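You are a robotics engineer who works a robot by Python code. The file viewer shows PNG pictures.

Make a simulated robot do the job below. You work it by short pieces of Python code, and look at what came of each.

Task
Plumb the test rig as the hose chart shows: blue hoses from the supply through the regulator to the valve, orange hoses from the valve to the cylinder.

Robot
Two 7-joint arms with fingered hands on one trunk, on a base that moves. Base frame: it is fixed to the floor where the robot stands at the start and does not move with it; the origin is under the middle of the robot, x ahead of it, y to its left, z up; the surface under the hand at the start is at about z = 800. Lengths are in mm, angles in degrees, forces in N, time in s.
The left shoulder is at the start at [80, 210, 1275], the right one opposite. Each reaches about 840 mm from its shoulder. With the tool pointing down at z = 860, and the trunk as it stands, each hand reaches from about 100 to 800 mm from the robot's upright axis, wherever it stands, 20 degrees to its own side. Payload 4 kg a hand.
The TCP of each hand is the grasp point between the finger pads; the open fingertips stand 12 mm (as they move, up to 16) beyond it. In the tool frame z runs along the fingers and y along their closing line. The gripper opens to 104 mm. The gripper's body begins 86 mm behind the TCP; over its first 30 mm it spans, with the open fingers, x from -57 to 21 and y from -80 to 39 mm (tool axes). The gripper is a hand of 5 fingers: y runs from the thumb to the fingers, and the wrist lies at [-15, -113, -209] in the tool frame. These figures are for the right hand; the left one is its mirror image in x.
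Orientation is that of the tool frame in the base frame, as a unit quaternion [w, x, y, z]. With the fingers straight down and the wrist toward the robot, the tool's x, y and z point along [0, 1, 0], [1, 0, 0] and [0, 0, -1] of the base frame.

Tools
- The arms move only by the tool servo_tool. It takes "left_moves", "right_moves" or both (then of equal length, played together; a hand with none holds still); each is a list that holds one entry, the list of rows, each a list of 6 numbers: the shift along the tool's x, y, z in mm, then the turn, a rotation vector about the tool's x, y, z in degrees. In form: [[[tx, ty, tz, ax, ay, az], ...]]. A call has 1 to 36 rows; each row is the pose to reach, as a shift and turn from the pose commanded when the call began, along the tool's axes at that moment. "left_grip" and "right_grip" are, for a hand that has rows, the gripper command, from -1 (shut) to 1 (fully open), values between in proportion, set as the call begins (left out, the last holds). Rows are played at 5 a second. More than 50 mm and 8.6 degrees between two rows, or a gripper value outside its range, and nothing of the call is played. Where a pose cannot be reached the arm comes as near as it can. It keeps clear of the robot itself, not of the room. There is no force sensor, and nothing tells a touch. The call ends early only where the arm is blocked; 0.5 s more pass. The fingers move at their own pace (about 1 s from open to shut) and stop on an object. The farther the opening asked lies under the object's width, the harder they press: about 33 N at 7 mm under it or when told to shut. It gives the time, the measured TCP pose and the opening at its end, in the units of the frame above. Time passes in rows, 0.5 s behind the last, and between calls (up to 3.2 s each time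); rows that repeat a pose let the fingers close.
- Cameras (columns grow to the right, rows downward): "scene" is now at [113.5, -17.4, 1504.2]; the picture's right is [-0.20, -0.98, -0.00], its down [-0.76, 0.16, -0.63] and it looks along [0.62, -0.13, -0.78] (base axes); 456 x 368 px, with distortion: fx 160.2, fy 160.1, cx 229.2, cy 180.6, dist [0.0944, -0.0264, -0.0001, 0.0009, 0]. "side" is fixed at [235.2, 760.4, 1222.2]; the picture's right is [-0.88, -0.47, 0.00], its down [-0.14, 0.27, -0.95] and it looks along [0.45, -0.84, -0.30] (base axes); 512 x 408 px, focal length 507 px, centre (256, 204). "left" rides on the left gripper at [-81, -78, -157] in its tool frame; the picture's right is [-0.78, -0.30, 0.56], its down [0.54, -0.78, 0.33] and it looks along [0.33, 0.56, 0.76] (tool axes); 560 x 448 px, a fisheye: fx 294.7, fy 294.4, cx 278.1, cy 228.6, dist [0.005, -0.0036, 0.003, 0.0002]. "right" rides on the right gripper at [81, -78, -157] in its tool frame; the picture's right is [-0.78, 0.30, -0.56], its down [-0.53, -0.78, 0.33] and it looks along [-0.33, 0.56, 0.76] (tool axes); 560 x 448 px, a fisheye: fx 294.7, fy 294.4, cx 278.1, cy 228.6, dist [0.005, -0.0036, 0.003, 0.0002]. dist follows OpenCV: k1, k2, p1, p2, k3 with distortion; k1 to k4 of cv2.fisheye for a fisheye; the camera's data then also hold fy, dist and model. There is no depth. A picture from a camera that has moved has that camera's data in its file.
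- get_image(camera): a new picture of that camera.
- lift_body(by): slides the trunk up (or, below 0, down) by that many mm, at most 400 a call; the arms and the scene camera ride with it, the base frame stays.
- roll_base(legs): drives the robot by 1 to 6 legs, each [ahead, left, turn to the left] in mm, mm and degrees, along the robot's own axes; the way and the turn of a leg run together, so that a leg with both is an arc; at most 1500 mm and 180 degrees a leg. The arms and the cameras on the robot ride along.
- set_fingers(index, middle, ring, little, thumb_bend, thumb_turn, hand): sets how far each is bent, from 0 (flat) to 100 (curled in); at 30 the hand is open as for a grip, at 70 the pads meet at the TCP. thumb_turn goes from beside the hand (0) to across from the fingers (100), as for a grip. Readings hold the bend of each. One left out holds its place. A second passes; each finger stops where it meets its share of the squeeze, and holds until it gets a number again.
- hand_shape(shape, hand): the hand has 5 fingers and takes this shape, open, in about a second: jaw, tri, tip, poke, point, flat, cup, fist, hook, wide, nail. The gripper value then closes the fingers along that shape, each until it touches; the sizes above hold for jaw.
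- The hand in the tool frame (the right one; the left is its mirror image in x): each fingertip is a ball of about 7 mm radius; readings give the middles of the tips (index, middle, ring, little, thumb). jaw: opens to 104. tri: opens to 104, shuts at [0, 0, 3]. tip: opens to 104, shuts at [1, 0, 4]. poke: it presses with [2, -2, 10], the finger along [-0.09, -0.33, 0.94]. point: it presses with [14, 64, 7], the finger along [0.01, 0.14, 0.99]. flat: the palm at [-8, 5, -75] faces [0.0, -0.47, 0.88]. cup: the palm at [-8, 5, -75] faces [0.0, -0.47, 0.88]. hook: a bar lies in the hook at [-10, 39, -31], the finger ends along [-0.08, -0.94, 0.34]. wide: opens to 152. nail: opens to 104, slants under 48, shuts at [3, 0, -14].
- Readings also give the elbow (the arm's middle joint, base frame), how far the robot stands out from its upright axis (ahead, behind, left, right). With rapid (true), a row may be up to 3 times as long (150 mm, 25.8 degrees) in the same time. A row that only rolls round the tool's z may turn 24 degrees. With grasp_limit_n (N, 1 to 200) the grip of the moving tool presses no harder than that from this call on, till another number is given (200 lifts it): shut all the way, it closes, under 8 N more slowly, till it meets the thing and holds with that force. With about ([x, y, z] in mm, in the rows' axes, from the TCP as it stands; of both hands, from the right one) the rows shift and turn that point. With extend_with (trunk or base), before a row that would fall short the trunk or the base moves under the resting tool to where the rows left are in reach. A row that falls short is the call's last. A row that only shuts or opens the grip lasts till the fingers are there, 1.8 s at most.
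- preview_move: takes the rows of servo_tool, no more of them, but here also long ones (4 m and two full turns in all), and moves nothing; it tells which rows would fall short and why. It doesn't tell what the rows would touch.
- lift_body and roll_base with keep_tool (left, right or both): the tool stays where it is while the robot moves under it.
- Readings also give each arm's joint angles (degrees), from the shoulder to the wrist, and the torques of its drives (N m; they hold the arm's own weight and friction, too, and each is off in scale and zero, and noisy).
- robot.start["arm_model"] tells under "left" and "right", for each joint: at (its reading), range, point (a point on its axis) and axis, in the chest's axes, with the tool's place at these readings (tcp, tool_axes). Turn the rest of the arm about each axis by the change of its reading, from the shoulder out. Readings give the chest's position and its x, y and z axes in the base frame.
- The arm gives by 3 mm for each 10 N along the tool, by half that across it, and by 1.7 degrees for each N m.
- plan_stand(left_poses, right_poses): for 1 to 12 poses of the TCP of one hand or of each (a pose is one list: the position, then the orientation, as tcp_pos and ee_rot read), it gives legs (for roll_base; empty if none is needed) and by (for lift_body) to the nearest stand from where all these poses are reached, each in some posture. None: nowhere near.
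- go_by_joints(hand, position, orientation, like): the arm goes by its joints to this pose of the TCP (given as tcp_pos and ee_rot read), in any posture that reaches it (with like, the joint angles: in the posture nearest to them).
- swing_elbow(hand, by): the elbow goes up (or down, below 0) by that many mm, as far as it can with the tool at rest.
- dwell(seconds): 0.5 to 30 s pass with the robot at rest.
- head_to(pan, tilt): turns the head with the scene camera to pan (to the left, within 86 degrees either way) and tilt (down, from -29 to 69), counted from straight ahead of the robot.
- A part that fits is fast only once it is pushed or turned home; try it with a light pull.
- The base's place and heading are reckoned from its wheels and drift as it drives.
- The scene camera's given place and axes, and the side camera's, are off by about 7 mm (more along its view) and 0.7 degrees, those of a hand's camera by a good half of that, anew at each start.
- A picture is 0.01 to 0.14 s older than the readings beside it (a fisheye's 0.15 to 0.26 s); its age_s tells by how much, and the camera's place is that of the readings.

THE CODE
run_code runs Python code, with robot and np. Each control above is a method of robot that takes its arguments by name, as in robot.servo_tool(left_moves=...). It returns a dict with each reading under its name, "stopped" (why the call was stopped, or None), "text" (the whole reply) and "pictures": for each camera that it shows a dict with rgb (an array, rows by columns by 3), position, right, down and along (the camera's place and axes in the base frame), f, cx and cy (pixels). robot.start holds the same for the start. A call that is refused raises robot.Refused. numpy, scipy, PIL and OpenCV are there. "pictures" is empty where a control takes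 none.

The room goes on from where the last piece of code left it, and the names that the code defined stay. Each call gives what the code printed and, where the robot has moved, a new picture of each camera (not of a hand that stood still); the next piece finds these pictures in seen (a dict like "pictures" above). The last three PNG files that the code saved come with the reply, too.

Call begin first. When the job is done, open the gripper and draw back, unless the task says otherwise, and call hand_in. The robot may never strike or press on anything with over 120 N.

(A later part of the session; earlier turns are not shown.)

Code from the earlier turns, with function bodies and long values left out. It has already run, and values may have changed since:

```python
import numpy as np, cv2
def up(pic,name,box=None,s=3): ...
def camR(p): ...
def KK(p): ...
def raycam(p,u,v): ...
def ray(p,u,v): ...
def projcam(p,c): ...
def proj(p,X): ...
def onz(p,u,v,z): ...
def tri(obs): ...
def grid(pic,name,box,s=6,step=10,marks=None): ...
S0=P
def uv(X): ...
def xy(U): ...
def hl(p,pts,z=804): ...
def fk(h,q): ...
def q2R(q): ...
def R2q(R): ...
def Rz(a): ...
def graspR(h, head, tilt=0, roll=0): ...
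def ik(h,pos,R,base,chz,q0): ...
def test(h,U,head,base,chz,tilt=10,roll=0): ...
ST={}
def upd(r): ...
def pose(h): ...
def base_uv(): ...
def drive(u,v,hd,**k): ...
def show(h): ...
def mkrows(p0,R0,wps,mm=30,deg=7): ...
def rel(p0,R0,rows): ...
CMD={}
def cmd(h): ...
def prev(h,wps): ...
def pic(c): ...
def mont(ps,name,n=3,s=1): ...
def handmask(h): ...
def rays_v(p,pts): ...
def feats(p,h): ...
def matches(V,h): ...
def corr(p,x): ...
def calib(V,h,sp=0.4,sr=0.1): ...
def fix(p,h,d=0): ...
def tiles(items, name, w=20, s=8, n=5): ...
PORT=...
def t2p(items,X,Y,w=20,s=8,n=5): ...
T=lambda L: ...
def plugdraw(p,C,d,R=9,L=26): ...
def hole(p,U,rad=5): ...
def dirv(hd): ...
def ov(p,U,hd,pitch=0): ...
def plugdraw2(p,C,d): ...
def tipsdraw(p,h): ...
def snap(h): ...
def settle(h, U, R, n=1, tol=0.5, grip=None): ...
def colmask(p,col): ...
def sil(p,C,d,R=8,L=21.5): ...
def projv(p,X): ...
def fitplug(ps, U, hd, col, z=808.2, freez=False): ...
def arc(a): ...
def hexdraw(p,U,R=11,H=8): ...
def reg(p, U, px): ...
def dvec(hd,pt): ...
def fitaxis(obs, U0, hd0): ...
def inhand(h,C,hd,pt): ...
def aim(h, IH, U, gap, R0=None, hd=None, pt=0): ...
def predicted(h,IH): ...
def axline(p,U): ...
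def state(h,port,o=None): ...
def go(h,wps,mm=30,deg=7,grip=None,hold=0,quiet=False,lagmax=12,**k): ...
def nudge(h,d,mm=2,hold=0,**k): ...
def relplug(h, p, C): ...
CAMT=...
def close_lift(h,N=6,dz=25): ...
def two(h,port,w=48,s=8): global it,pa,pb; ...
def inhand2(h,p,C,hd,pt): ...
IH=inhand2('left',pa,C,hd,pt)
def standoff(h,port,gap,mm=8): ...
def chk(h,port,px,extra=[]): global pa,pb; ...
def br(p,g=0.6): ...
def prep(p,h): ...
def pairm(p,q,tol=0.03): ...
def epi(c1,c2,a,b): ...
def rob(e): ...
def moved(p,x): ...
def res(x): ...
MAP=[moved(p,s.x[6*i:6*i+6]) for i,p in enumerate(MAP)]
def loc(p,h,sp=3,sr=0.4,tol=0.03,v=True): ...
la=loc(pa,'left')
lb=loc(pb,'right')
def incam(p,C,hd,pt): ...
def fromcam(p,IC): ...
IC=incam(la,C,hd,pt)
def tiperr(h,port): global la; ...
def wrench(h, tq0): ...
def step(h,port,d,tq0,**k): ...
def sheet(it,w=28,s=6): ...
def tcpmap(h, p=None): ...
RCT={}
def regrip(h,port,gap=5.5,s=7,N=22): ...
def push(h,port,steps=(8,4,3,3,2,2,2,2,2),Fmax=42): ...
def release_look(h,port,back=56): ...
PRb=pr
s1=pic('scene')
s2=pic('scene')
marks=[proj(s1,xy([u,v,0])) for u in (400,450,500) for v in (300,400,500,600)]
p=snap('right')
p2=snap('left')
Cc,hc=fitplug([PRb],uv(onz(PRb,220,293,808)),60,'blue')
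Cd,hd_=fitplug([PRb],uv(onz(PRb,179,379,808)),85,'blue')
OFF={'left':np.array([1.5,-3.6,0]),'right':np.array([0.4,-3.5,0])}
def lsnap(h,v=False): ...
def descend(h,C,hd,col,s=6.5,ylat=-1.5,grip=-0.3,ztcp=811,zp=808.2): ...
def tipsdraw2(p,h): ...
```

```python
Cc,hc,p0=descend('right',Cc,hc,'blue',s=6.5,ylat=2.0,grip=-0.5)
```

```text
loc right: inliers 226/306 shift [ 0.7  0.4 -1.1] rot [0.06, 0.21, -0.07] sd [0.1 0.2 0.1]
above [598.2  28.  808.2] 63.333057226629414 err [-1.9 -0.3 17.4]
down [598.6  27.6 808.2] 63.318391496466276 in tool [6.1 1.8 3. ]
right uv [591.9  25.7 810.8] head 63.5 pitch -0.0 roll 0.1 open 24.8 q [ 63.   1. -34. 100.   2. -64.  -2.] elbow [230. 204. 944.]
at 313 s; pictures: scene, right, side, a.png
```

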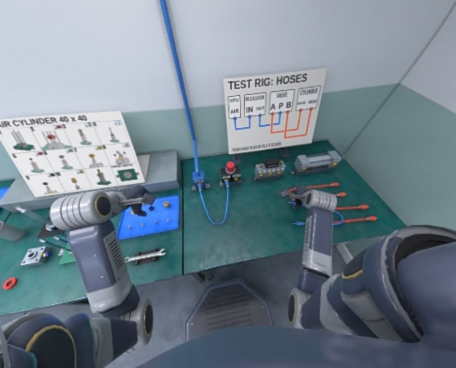

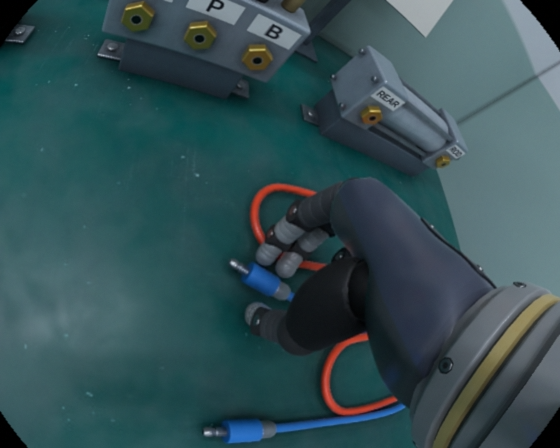

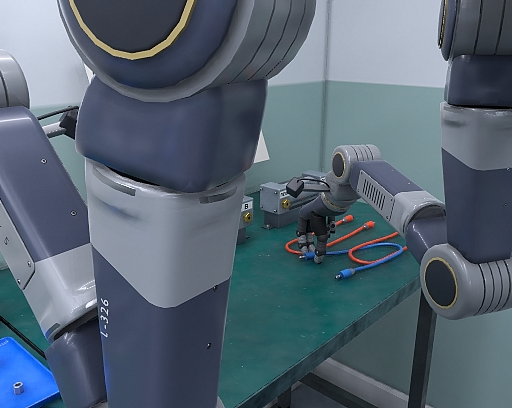

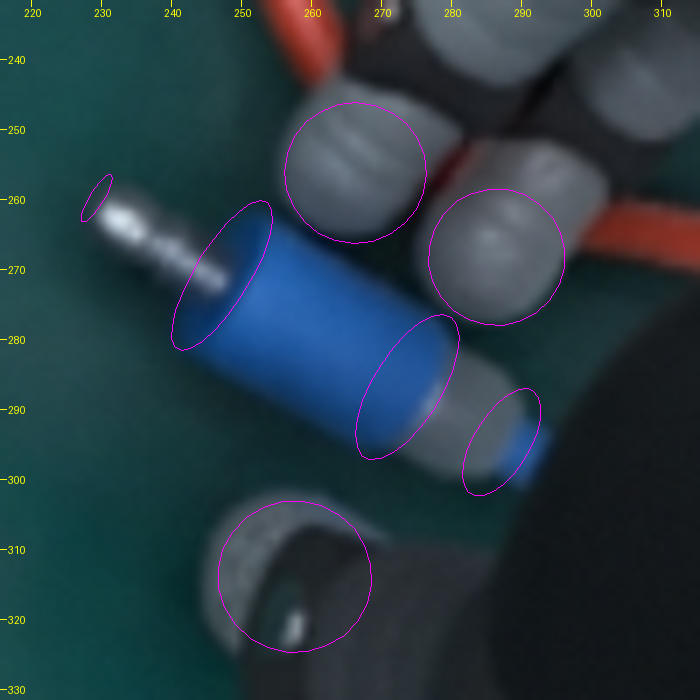

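```python
close_lift('right')
```

```text
[[8.0, 9.6, 4.1], [-8.5, 10.8, 4.5], [-1.5, -14.3, 3.2]] 9.1
[[8.2, 11.0, 3.9], [-8.5, 10.8, 4.5], [-1.5, -14.3, 3.2]] 9.1
at 317 s; pictures: scene, right, side, a.png
```

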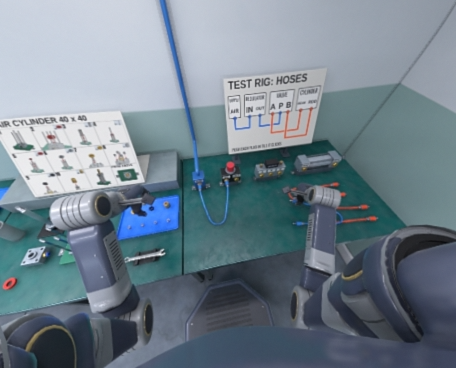

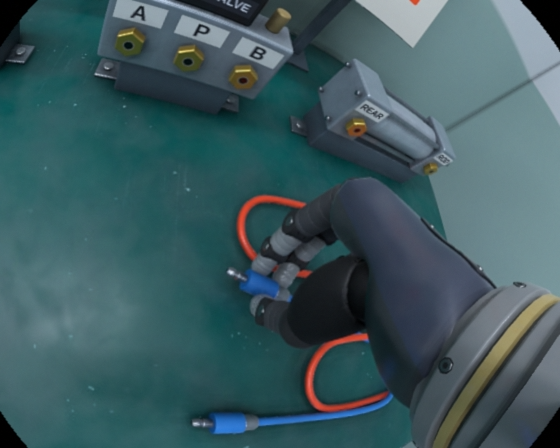

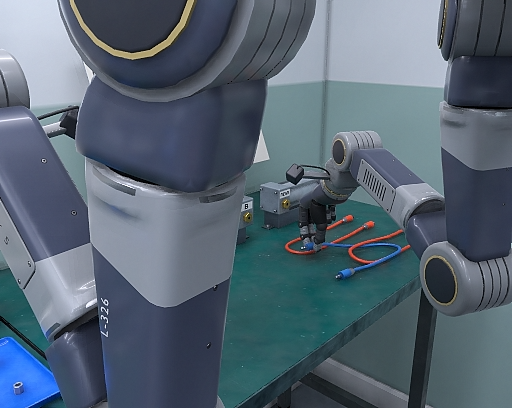

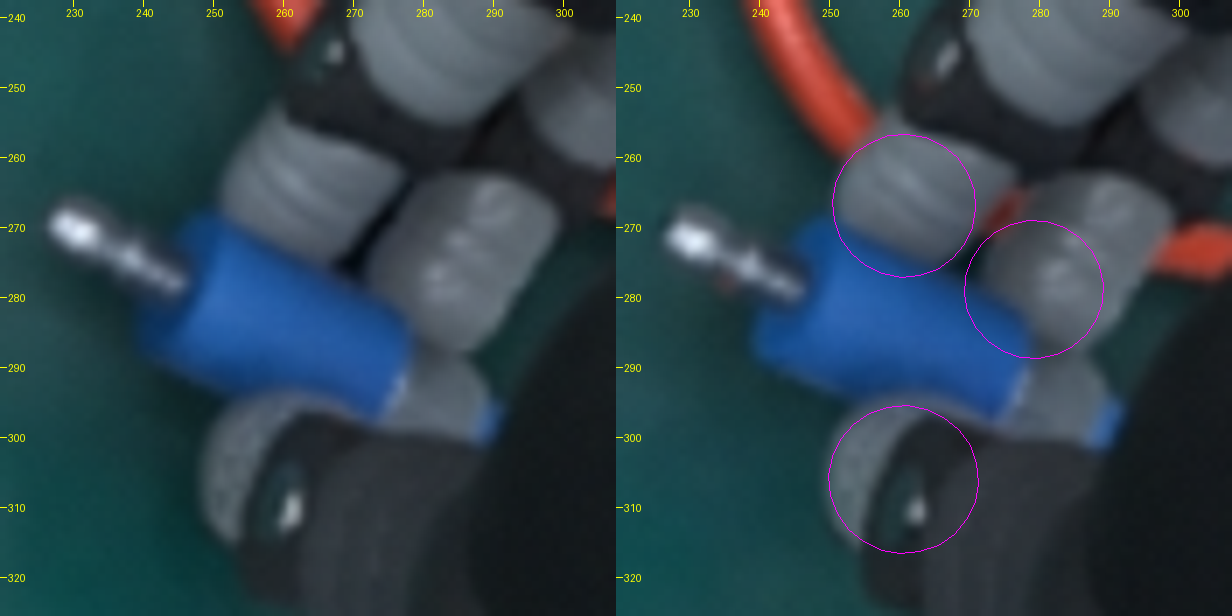

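```python
go('right',[([625,85,845],graspR('right',45)),([662,105,862],graspR('right',12))],mm=10,deg=5)
go('left',[([600,450,950],graspR('left',-130)),([650,292,920],graspR('left',-170))],grip=-0.65)
go('left',[([650,292,850],graspR('left',-170))],mm=20)
def two(h,port,w=40,s=9):
    global la,lb
    o='right' if h=='left' else 'left'
    la=lsnap(h,True); lb=lsnap(o,True); t=xy(tcpmap(h,la)[0]); print([ST[h+'_fingertips'][i] for i in (0,1,4)],ST[h+'_opening'])
    tiles([(br(la,.8),(297,278) if h=='left' else (259,280),[]),(br(lb,.7),proj(lb,t+xy([6,0,-4])),[]),(la,proj(la,xy(PORT[port])),hexdraw(la,PORT[port])),(lb,proj(lb,xy(PORT[port])),hexdraw(lb,PORT[port]))],'a.png',w=w,s=s,n=2)
two('right','P')
```

```text
right uv [661.6 107.4 861.3] head 12.2 pitch 0.1 roll -0.0 open 8.2 q [  27.   28.  -42.   85.  -19. -105.   84.] elbow [351. 130. 975.]
   lag [-0.4  2.4 -0.7] [-0.  -0.1  0.2]
left uv [650.8 293.9 920.8] head 190.1 pitch 0.0 roll -0.1 open 17.4 q [-11.  43. -28.  71.  43. -81. -39.] elbow [ 433.  588. 1013.]
   lag [0.8 1.9 0.8] [ 0.1 -0.   0.1]
left uv [652.4 293.1 851.8] head 190.1 pitch -0.1 roll -0.1 open 17.4 q [-12.  38. -28.  64.  42. -71. -45.] elbow [413. 593. 998.]
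   lag [2.4 1.1 1.8] [ 0.1 -0.1  0.1]
  loc right: inliers 28/64 shift [ 2.9 -0.3 -0.9] rot [-0.31, 0.15, -0.09] sd [0.2 0.1 0.3]
  loc left: inliers 555/647 shift [1.  2.4 1. ] rot [-0.05, -0.21, 0.0] sd [0.2 0.2 0.1]
[[9.6, 10.2, 4.2], [-8.7, 10.1, 4.3], [-0.6, -14.7, 3.0]] 9.4
at 329 s; pictures: scene, right, left, side, a.png
```

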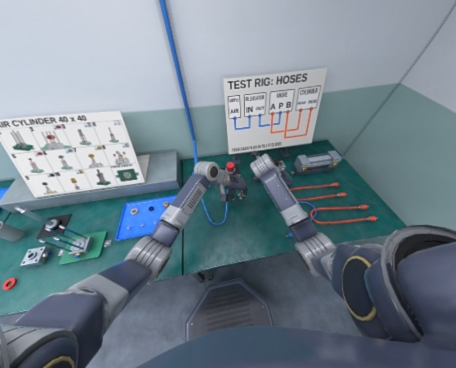

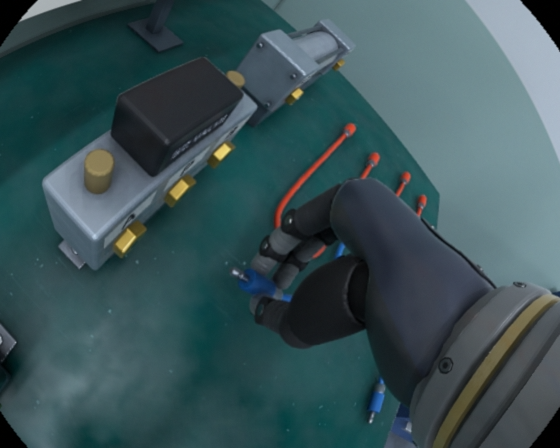

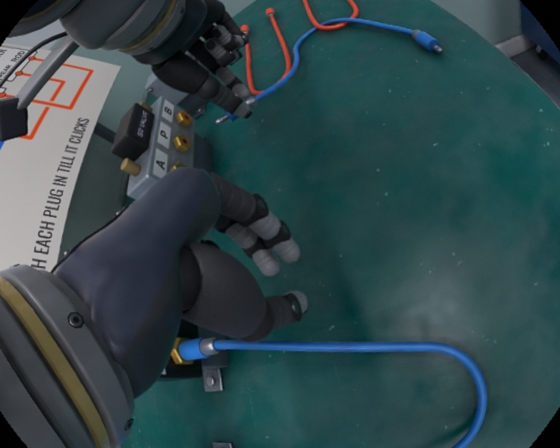

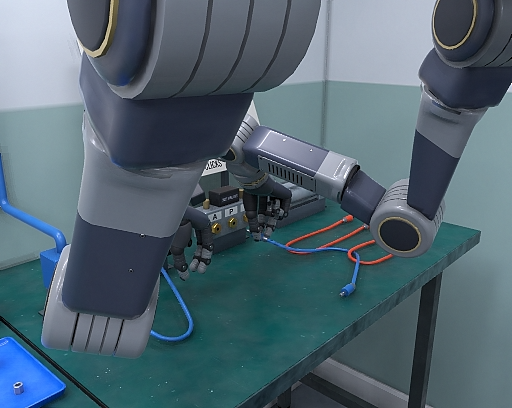

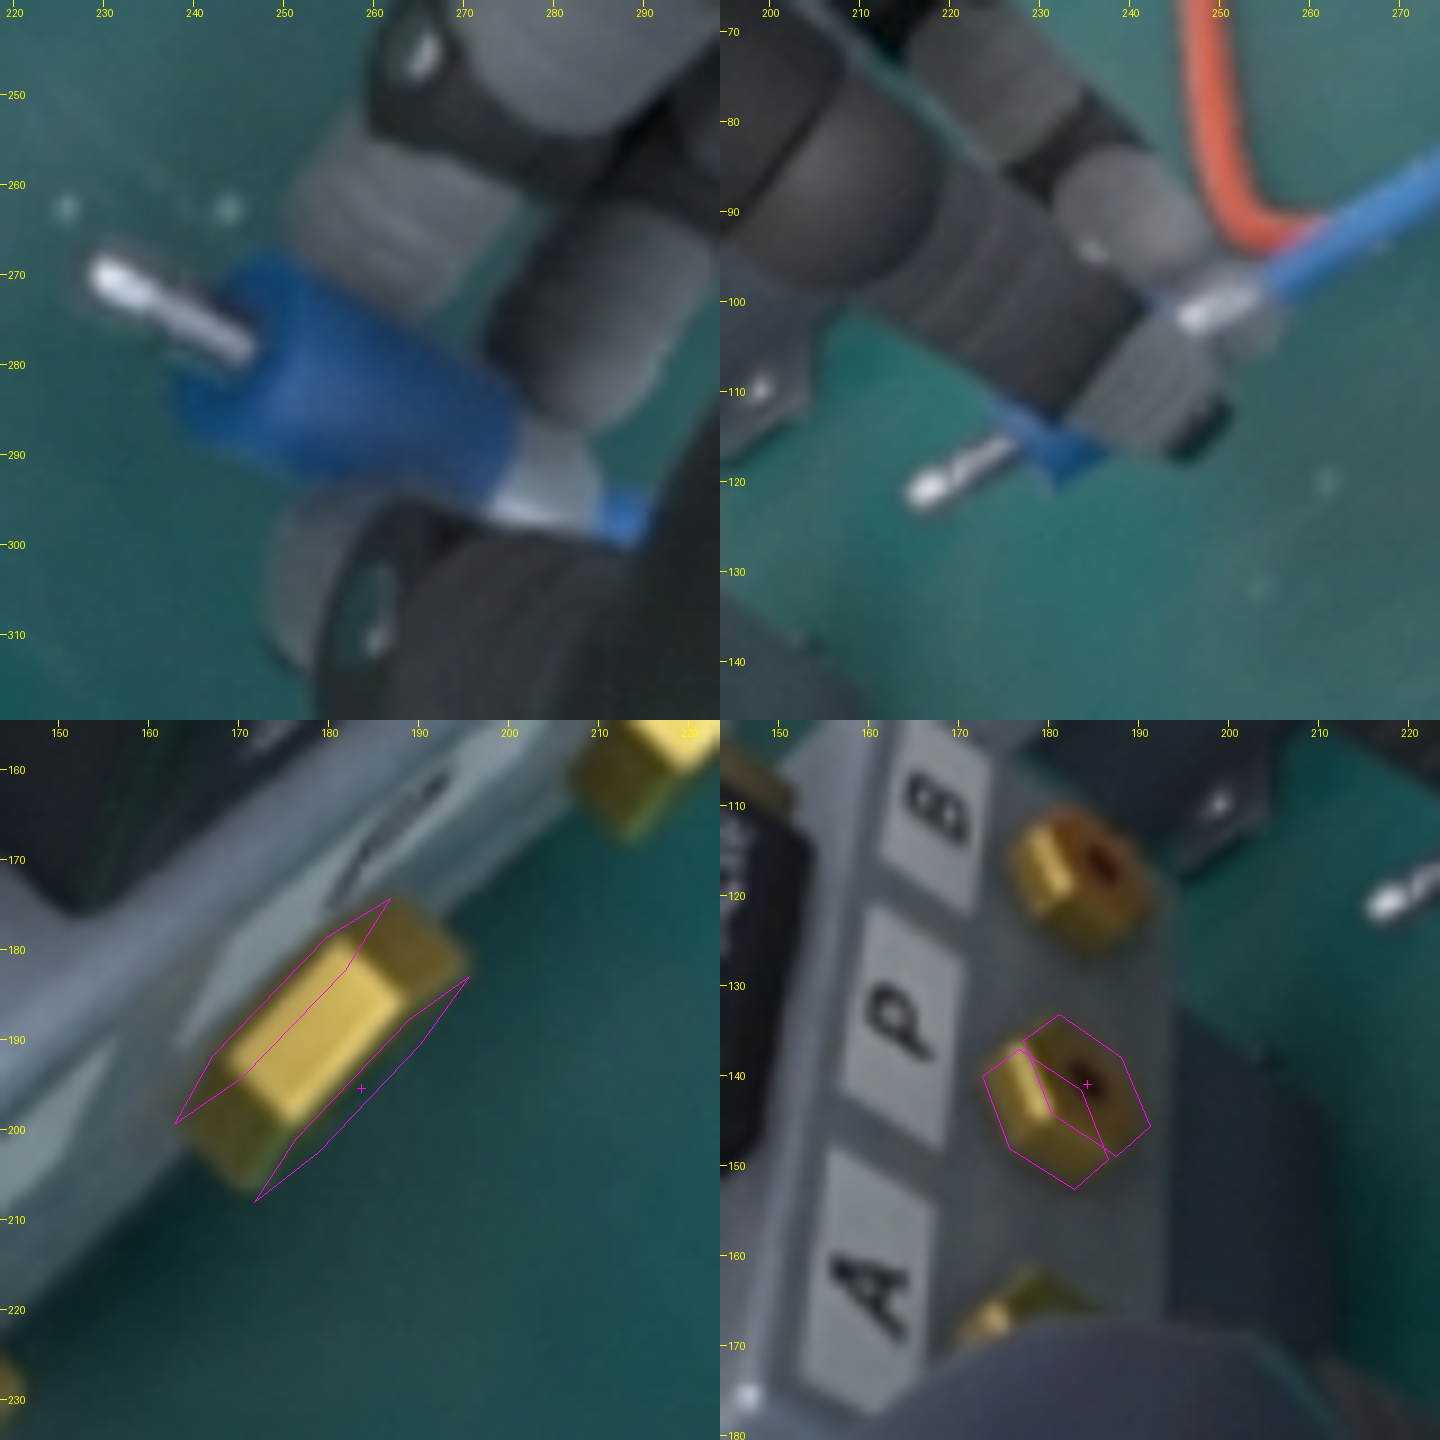

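```python
def fitheld(h,oa,ob,hd0):
    global IC,IH
    obs=[(la,s,px,w) for (s,w),px in zip([(22,1),(11,1),(-23,0.2)],oa) if px is not None]+[(lb,s,px,w) for (s,w),px in zip([(22,.5),(11,.4),(-23,0.3)],ob) if px is not None]
    C,hd,pt=fitaxis(obs,tcpmap(h,la)[0],hd0); IC=incam(la,C,hd,pt)
    IH=(CAMT[h]+RCT[h]@IC[0],RCT[h]@IC[1]); print('in tool',IH[0],IH[1]*100)
    return [(br(la,.8),proj(la,xy(C)),ov(la,C,hd,pt)),(br(lb,.7),proj(lb,xy(C)),ov(lb,C,hd,pt))]
def tiperr(h,port,v=False):
    global la
    la=lsnap(h,v); C,hd,pt=fromcam(la,IC); e=C+25*dvec(hd,pt)-PORT[port]; print('tip-port',e,'head %.1f pitch %.1f'%(hd,pt)); return e
def approach(h,port,it0):
    global lb
    o='right' if h=='left' else 'left'
    MAP.append(la); MAP.append(lb)
    for gap,mm in ((30,8),(15,5)):
        U,R=aim(h,IH,PORT[port],gap); go(h,[(U-OFF[h],R)],mm=mm,deg=5,quiet=True)
    e=tiperr(h,port,True); nudge(h,[-e[0]-9,-e[1],-e[2]]); e=tiperr(h,port,True); show(h)
    lb=lsnap(o); C,hd,pt=fromcam(la,IC)
    tiles([(br(q,.7),proj(q,xy(PORT[port]-[26,0,0])),[axline(q,PORT[port])]+ov(q,C,hd,pt)) for q in (la,lb)]+it0,'a.png',w=36,s=9,n=2); return e
it0=fitheld('right',[(231,270.5),(245.8,278.8),(286.5,296.3)],[(217.8,120.8),(228.3,115),(255,99.5)],15)
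e=approach('right','P',it0)
```

```text
C [670.3 106.5 855. ] head 24.3 pitch 17.0 res [-1.8  0.2  1.3 -0.8  1.8  0.7  0.3  1.1  0.7  0.1  0.  -1.2]
in tool [ 7.2 -1.2  5.6] [ 93.3 -20.3 -29.6]
  loc right: inliers 14/44 shift [ 5.8 -2.  -0.7] rot [-0.61, 0.27, -0.06] sd [0.7 0.5 0.3]
tip-port [-11.    1.6  -2.4] head -0.0 pitch -0.4
  loc right: inliers 9/18 shift [ 1.1 -0.9 -0.7] rot [-0.2, -0.38, 0.46] sd [0.5 0.4 0.4]
tip-port [-11.7   0.2  -0. ] head -0.0 pitch 0.5
right uv [700.  101.8 868.4] head -11.7 pitch -17.4 roll 1.5 open 0.0 q [   0.   52.   -5.   39.  -33. -113.   90.] elbow [ 467.  194. 1046.]
at 335 s; pictures: scene, right, side, a.png
```

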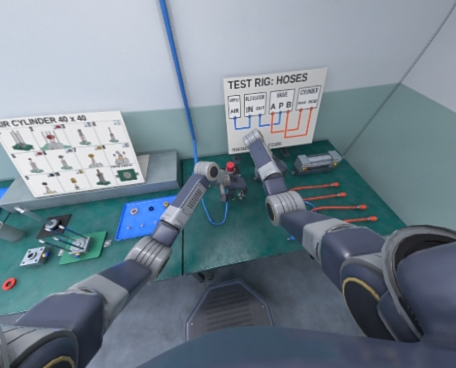

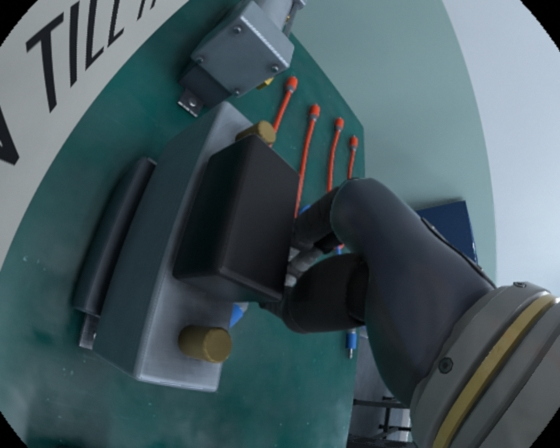

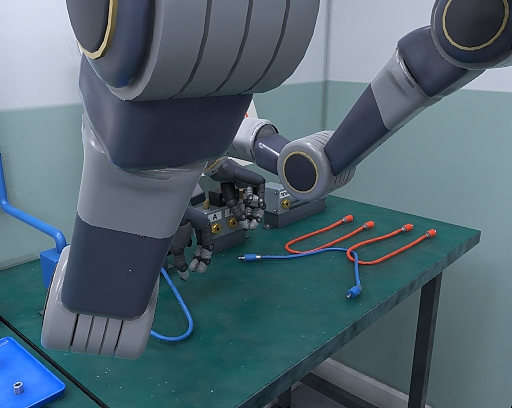

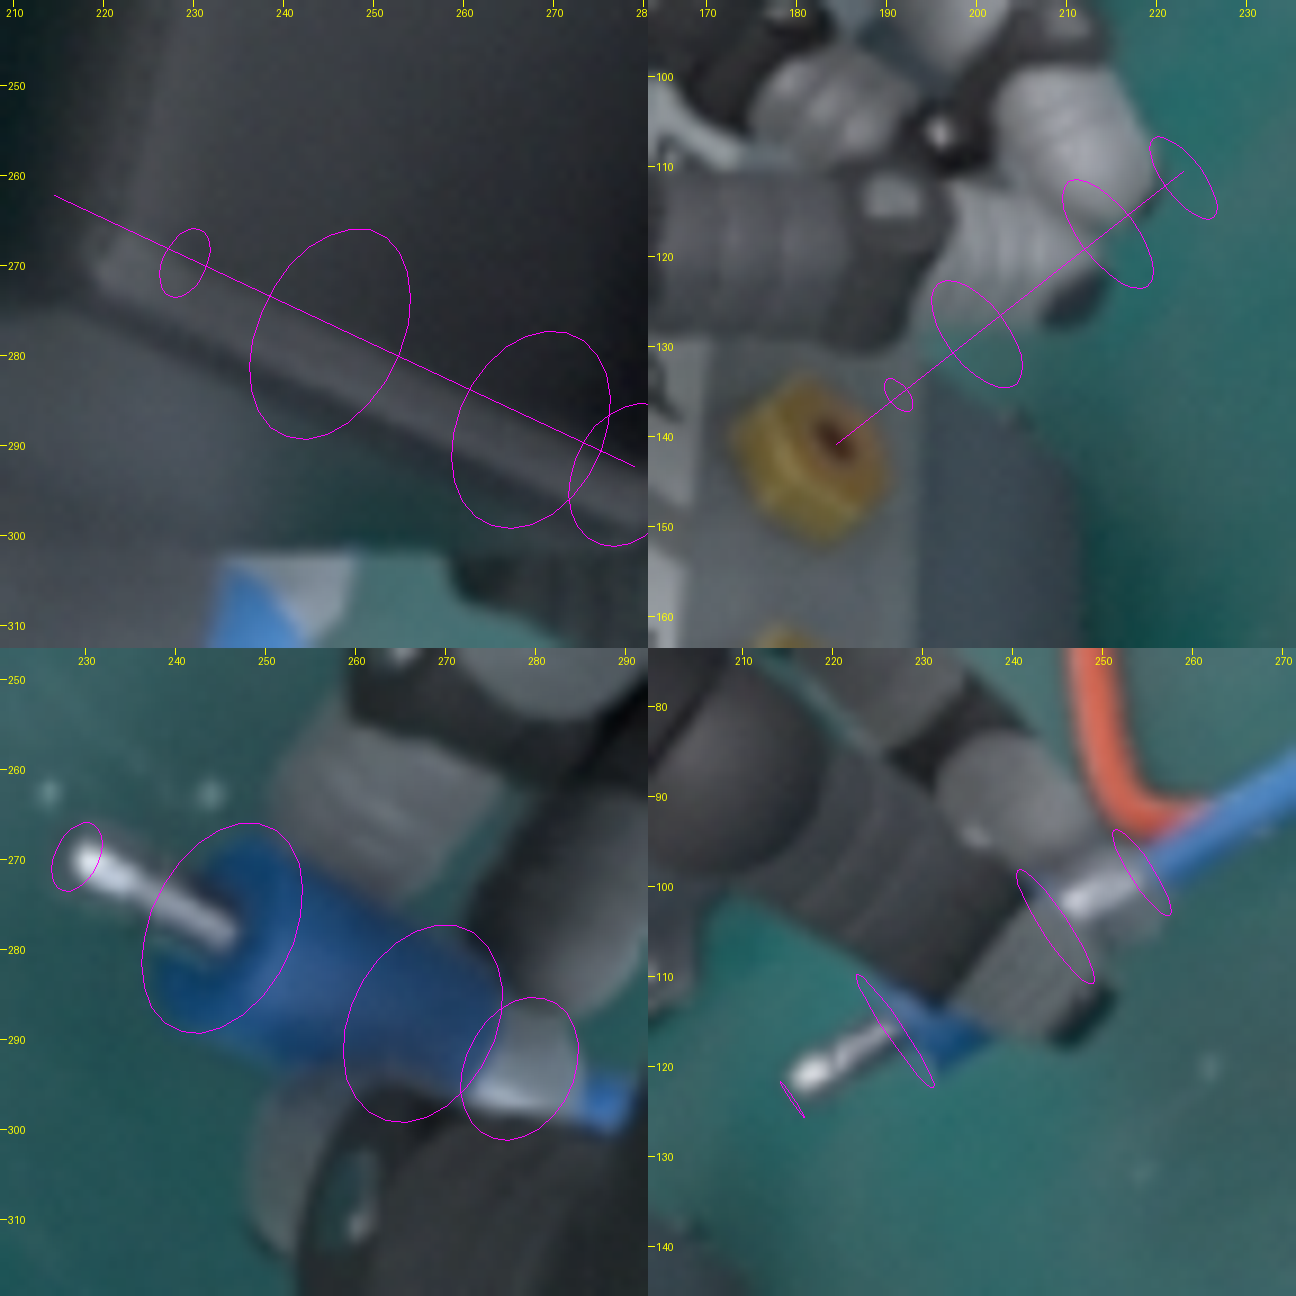

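```python
print(ST['right_joint torques'],uv(pose('right')[0]-cmd('right')[0]))
MAP.pop(); MAP.pop()
go('right',[([640,100,880],graspR('right',0,0)),([600,80,920],graspR('right',70,0))],mm=15,grip=-0.3)
pr=lsnap('right',True); ps=pic('side')
a=S0['side']['rgb'][30:200,70:280]; b=ps['rgb'][30:200,70:280]
pl=lsnap('left',True)
up(pr,'a.png',None,2)
for q in (pr,pl): print(proj(q,tri([(MAP[0],262,99),(MAP[7],57,222)])[0]))
```

```text
[-0.15, 15.35, -1.54, 4.92, -0.67, -0.46, 0.04] [-0.2  1.2 -1. ]
right uv [596.3  82.4 917.2] head 70.2 pitch 0.1 roll -0.1 open 36.4 q [ 23.   8.  -3. 116.   1. -87.  -0.] elbow [261. 191. 944.]
   lag [-3.7  2.4 -2.8] [0.1 0.1 0.2]
  loc right: inliers 824/980 shift [ 1.3  1.2 -1.5] rot [-0.16, 0.14, -0.22] sd [0.1 0.1 0.1]
  loc left: inliers 597/716 shift [1.6 2.6 1.1] rot [0.0, -0.15, 0.0] sd [0.1 0.1 0.1]
[ 99.7 -30.6]
[ 49.4 316.9]
at 340 s; pictures: scene, right, side, a.png
```

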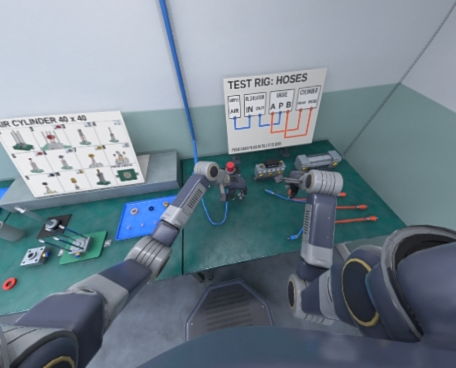

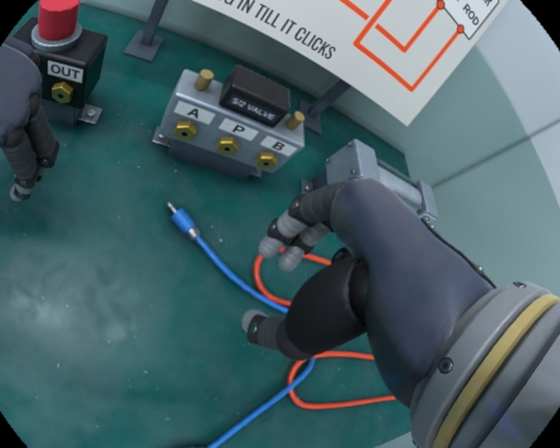

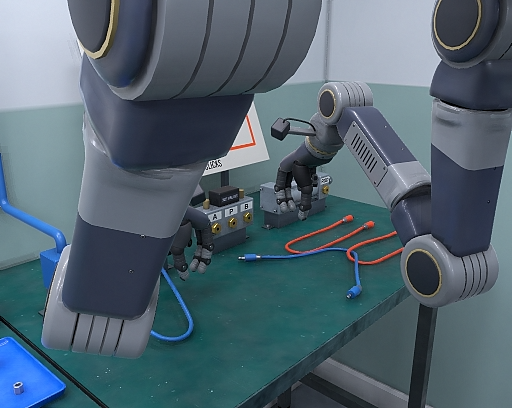

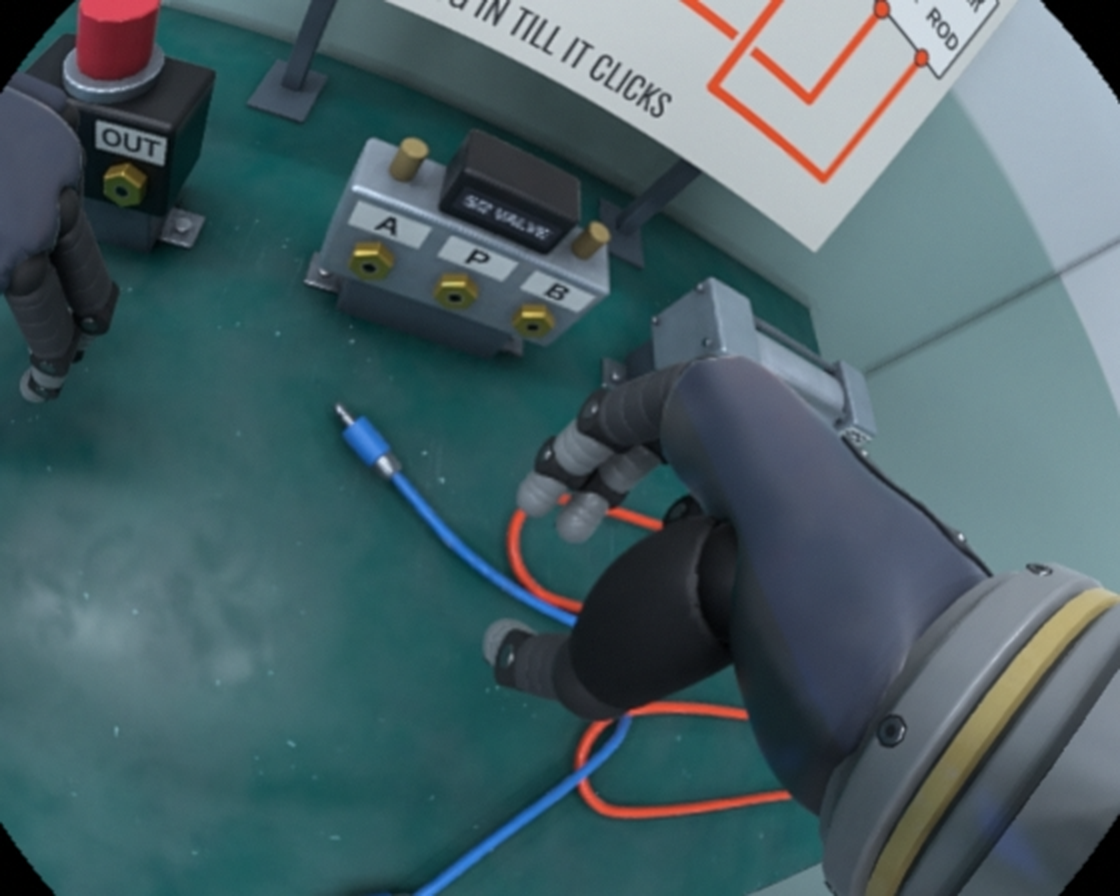

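```python
OFF['right']=np.array([1.3,-2.7,-1.3]); OFF['left']=np.array([2.4,-1.6,1.0])
def lsnap(h,v=False):
    p=snap(h); p['position']=p['position']+xy(OFF[h]); return loc(p,h,sp=1.2,sr=0.15,v=v)
Cc,hc=fitplug([pr],uv(onz(pr,183,221,808)),45,'blue'); print(Cc,hc, 'd',uv(onz(ps,353,292,808)))
MAP.append(pr); MAP.append(pl); n0=len(MAP)
for U,hd in [([640,60,900],45),([660,130,900],30),([670,70,890],15),([690,120,885],0),([680,20,890],-5)]:
    go('right',[(U,graspR('right',hd))],quiet=True); MAP.append(lsnap('right',True))
tiles([(q,proj(q,xy(PORT['P'])),hexdraw(q,PORT['P'])) for q in MAP[n0:]],'b.png',w=24,s=6)
```

```text
[678.9 118.3 808.2] 50.29147648400699 d [448.7 100.9 808. ]
  loc right: inliers 388/495 shift [ 0.5 -0.1 -0.2] rot [0.08, 0.17, 0.06] sd [0.1 0.1 0.1]
  loc right: inliers 323/415 shift [ 0.  -0.9  0.8] rot [-0.04, 0.07, 0.02] sd [0.1 0.2 0.1]
  loc right: inliers 131/214 shift [ 1.1  0.  -0.9] rot [-0.05, 0.15, -0.1] sd [0.1 0.1 0.1]
  loc right: inliers 174/267 shift [-0.2 -1.  -1.8] rot [-0.01, 0.02, -0.09] sd [0.2 0.2 0.1]
  loc right: inliers 118/202 shift [ 0.2 -0.1  0.4] rot [-0.22, -0.03, -0.07] sd [0.2 0.2 0.1]
at 349 s; pictures: scene, right, side, b.png
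```

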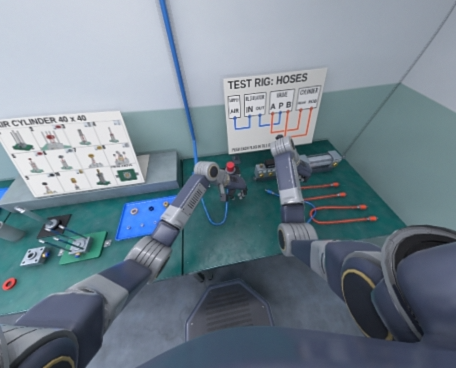

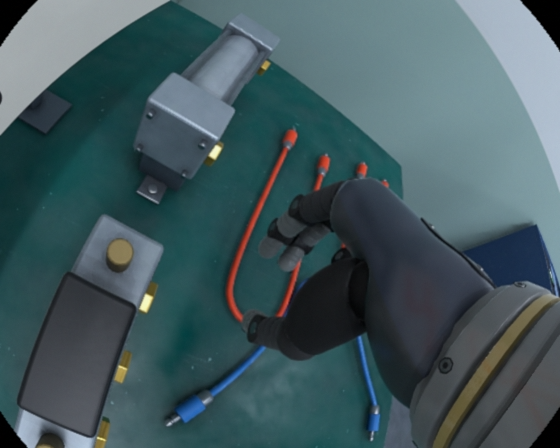

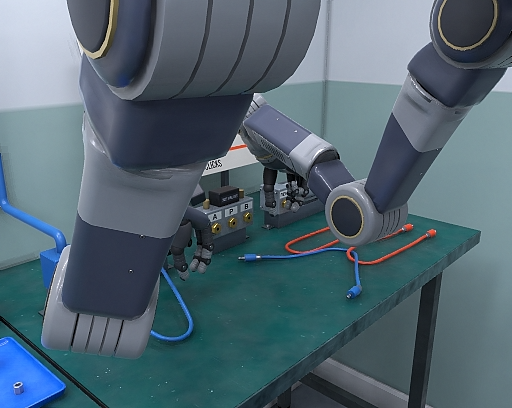

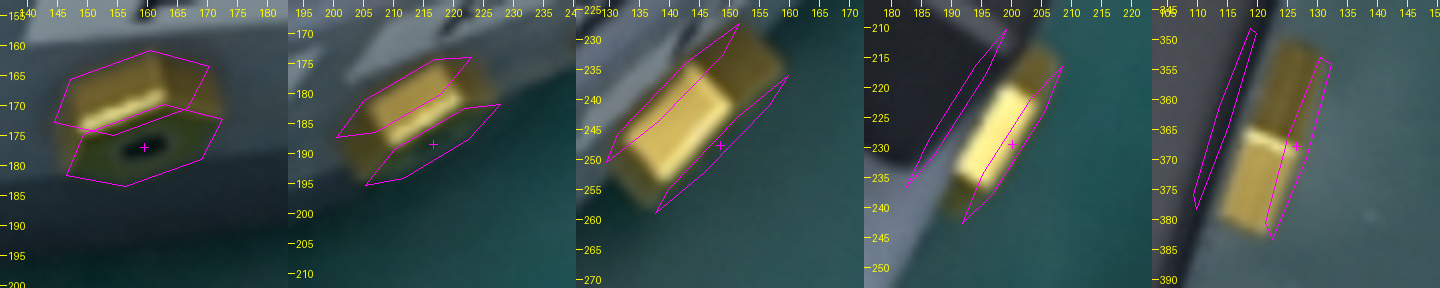

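```python
go('left',[([645,300,920],graspR('left',-170)),([630,420,930],graspR('left',-170))],quiet=True)
go('right',[([665,105,885],graspR('right',45))],quiet=True)
Cc,hc,p0=descend('right',Cc,hc,'blue',s=5.5,ylat=-1.5,grip=-0.45,ztcp=809.5)
print(ST['right_fingertips'],ST['right_joint torques'])
```

```text
loc right: inliers 266/383 shift [-0.   0.3  0.9] rot [0.08, 0.19, -0.06] sd [0.1 0.1 0.1]
above [679.  118.3 808.2] 50.04949553241229 err [-1.7  2.7 17.5]
down [679.1 118.2 808.2] 50.3521068883787 in tool [ 4.6 -3.1  2.6]
right uv [675.1 114.2 811.8] head 50.2 pitch 0.3 roll -0.3 open 29.0 q [ 12.  12. -10.  88. -20. -71.  40.] elbow [289. 182. 947.]
[[8.7, 21.0, 3.2], [-8.8, 21.4, 4.3], [-25.0, -6.7, -54.8], [-36.3, -8.9, -62.2], [0.3, -22.1, 3.1]] [-0.39, 6.55, -1.23, 3.79, -0.09, 0.27, 0.03]
at 357 s; pictures: scene, right, left, side, a.png
```

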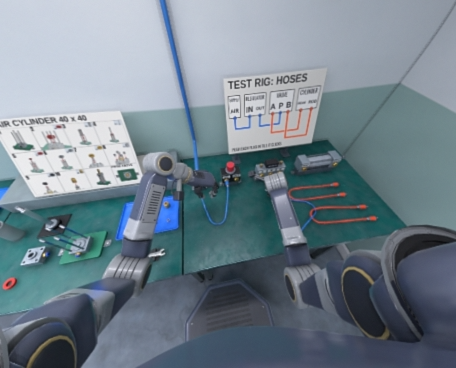

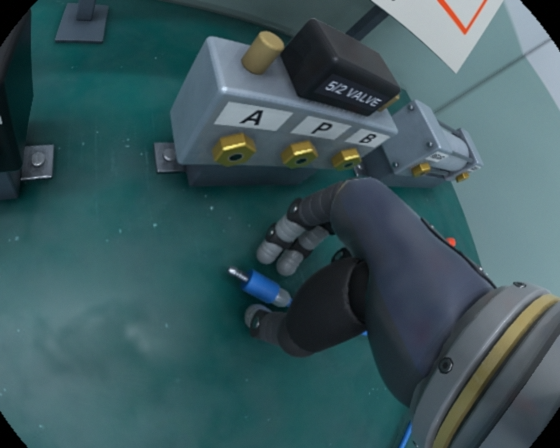

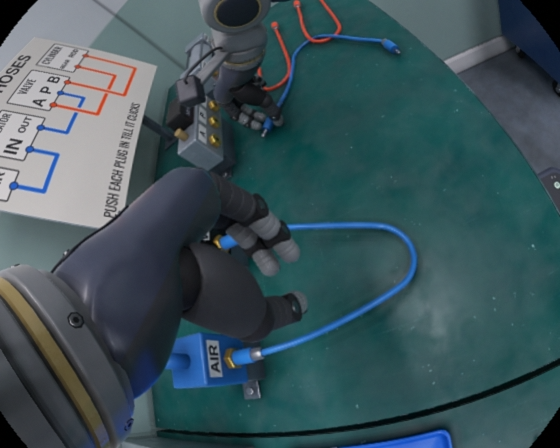

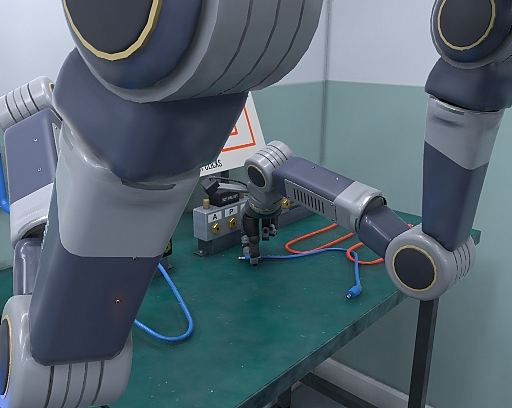

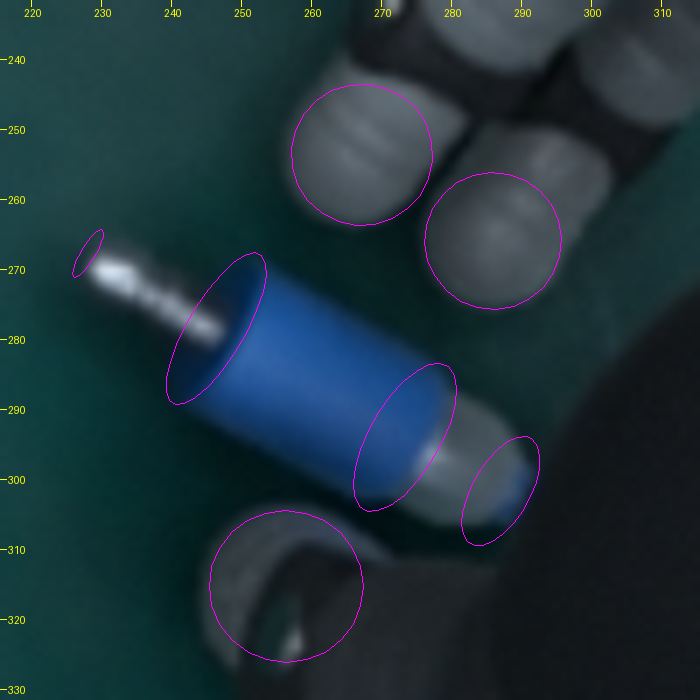

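```python
close_lift('right',N=10)
```

```text
[[8.2, 7.9, 3.3], [-8.3, 8.5, 4.2], [-1.3, -15.9, 3.1]] 7.9
[[9.1, 9.1, 3.5], [-9.4, 8.7, 3.1], [-1.3, -15.9, 3.1]] 7.0
at 361 s; pictures: scene, right, side, a.png
```

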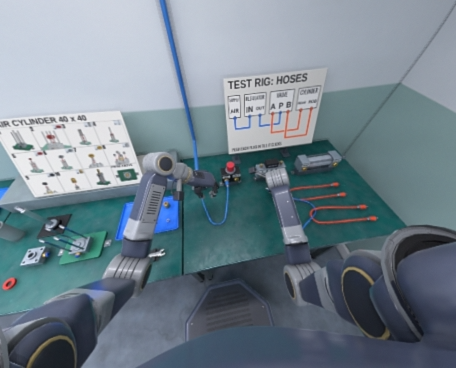

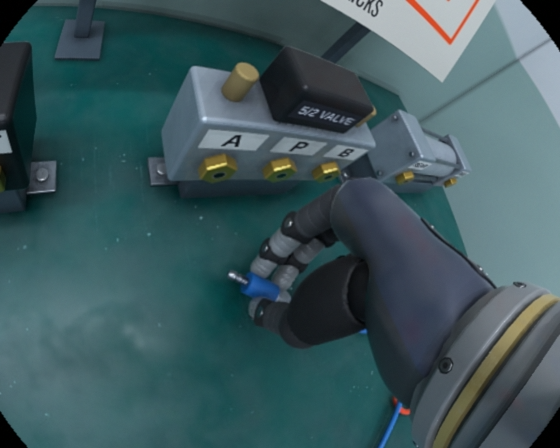

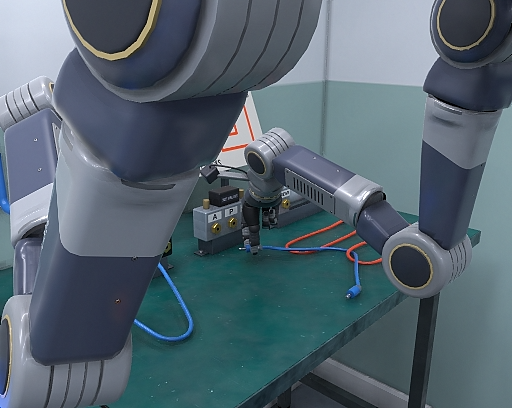

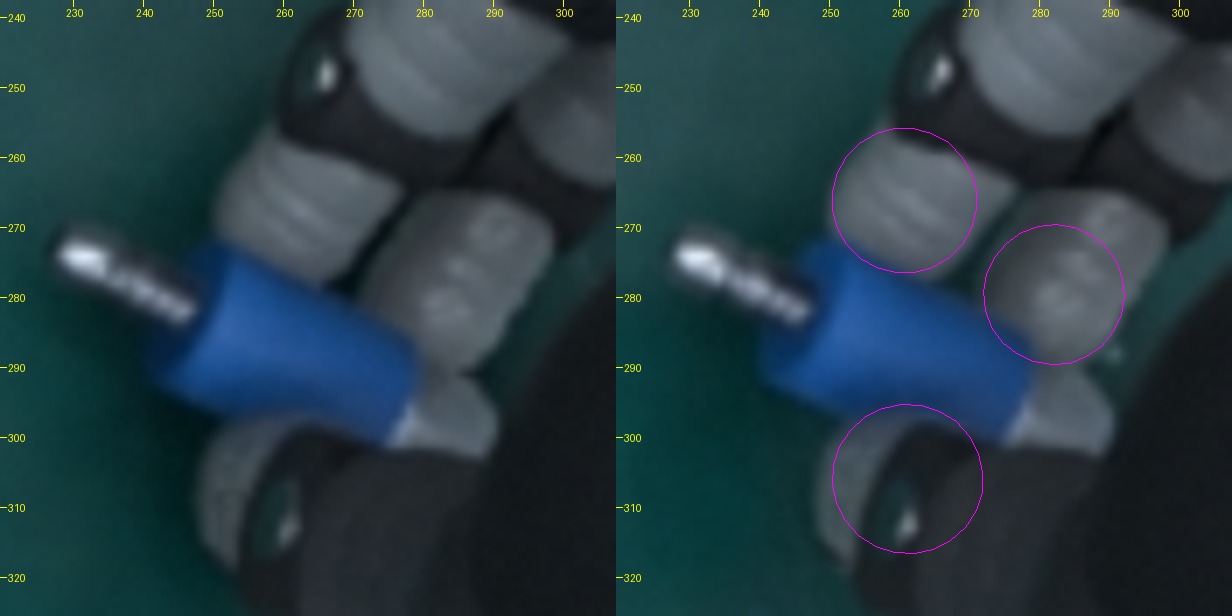

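```python
go('right',[([668,108,862],graspR('right',10))],mm=8,deg=5)
go('left',[([650,292,920],graspR('left',-170)),([650,292,850],graspR('left',-170))],mm=25,quiet=True)
two('right','P')
```

```text
right uv [667.5 109.8 862.8] head 10.0 pitch 0.2 roll -0.0 open 6.9 q [   2.   25.   -8.   83.  -34. -101.   76.] elbow [351. 191. 963.]
   lag [-0.5  1.8  0.8] [-0.  -0.2  0. ]
  loc right: inliers 178/265 shift [0.6 0.3 1. ] rot [-0.04, 0.01, -0.02] sd [0.1 0.1 0.1]
  loc left: inliers 601/711 shift [-1.2 -1.7 -1. ] rot [-0.06, -0.23, 0.0] sd [0.2 0.1 0.1]
[[8.6, 8.3, 4.6], [-8.6, 9.0, 3.9], [0.1, -15.9, 3.1]] 7.2
at 367 s; pictures: scene, right, left, side, a.png
```

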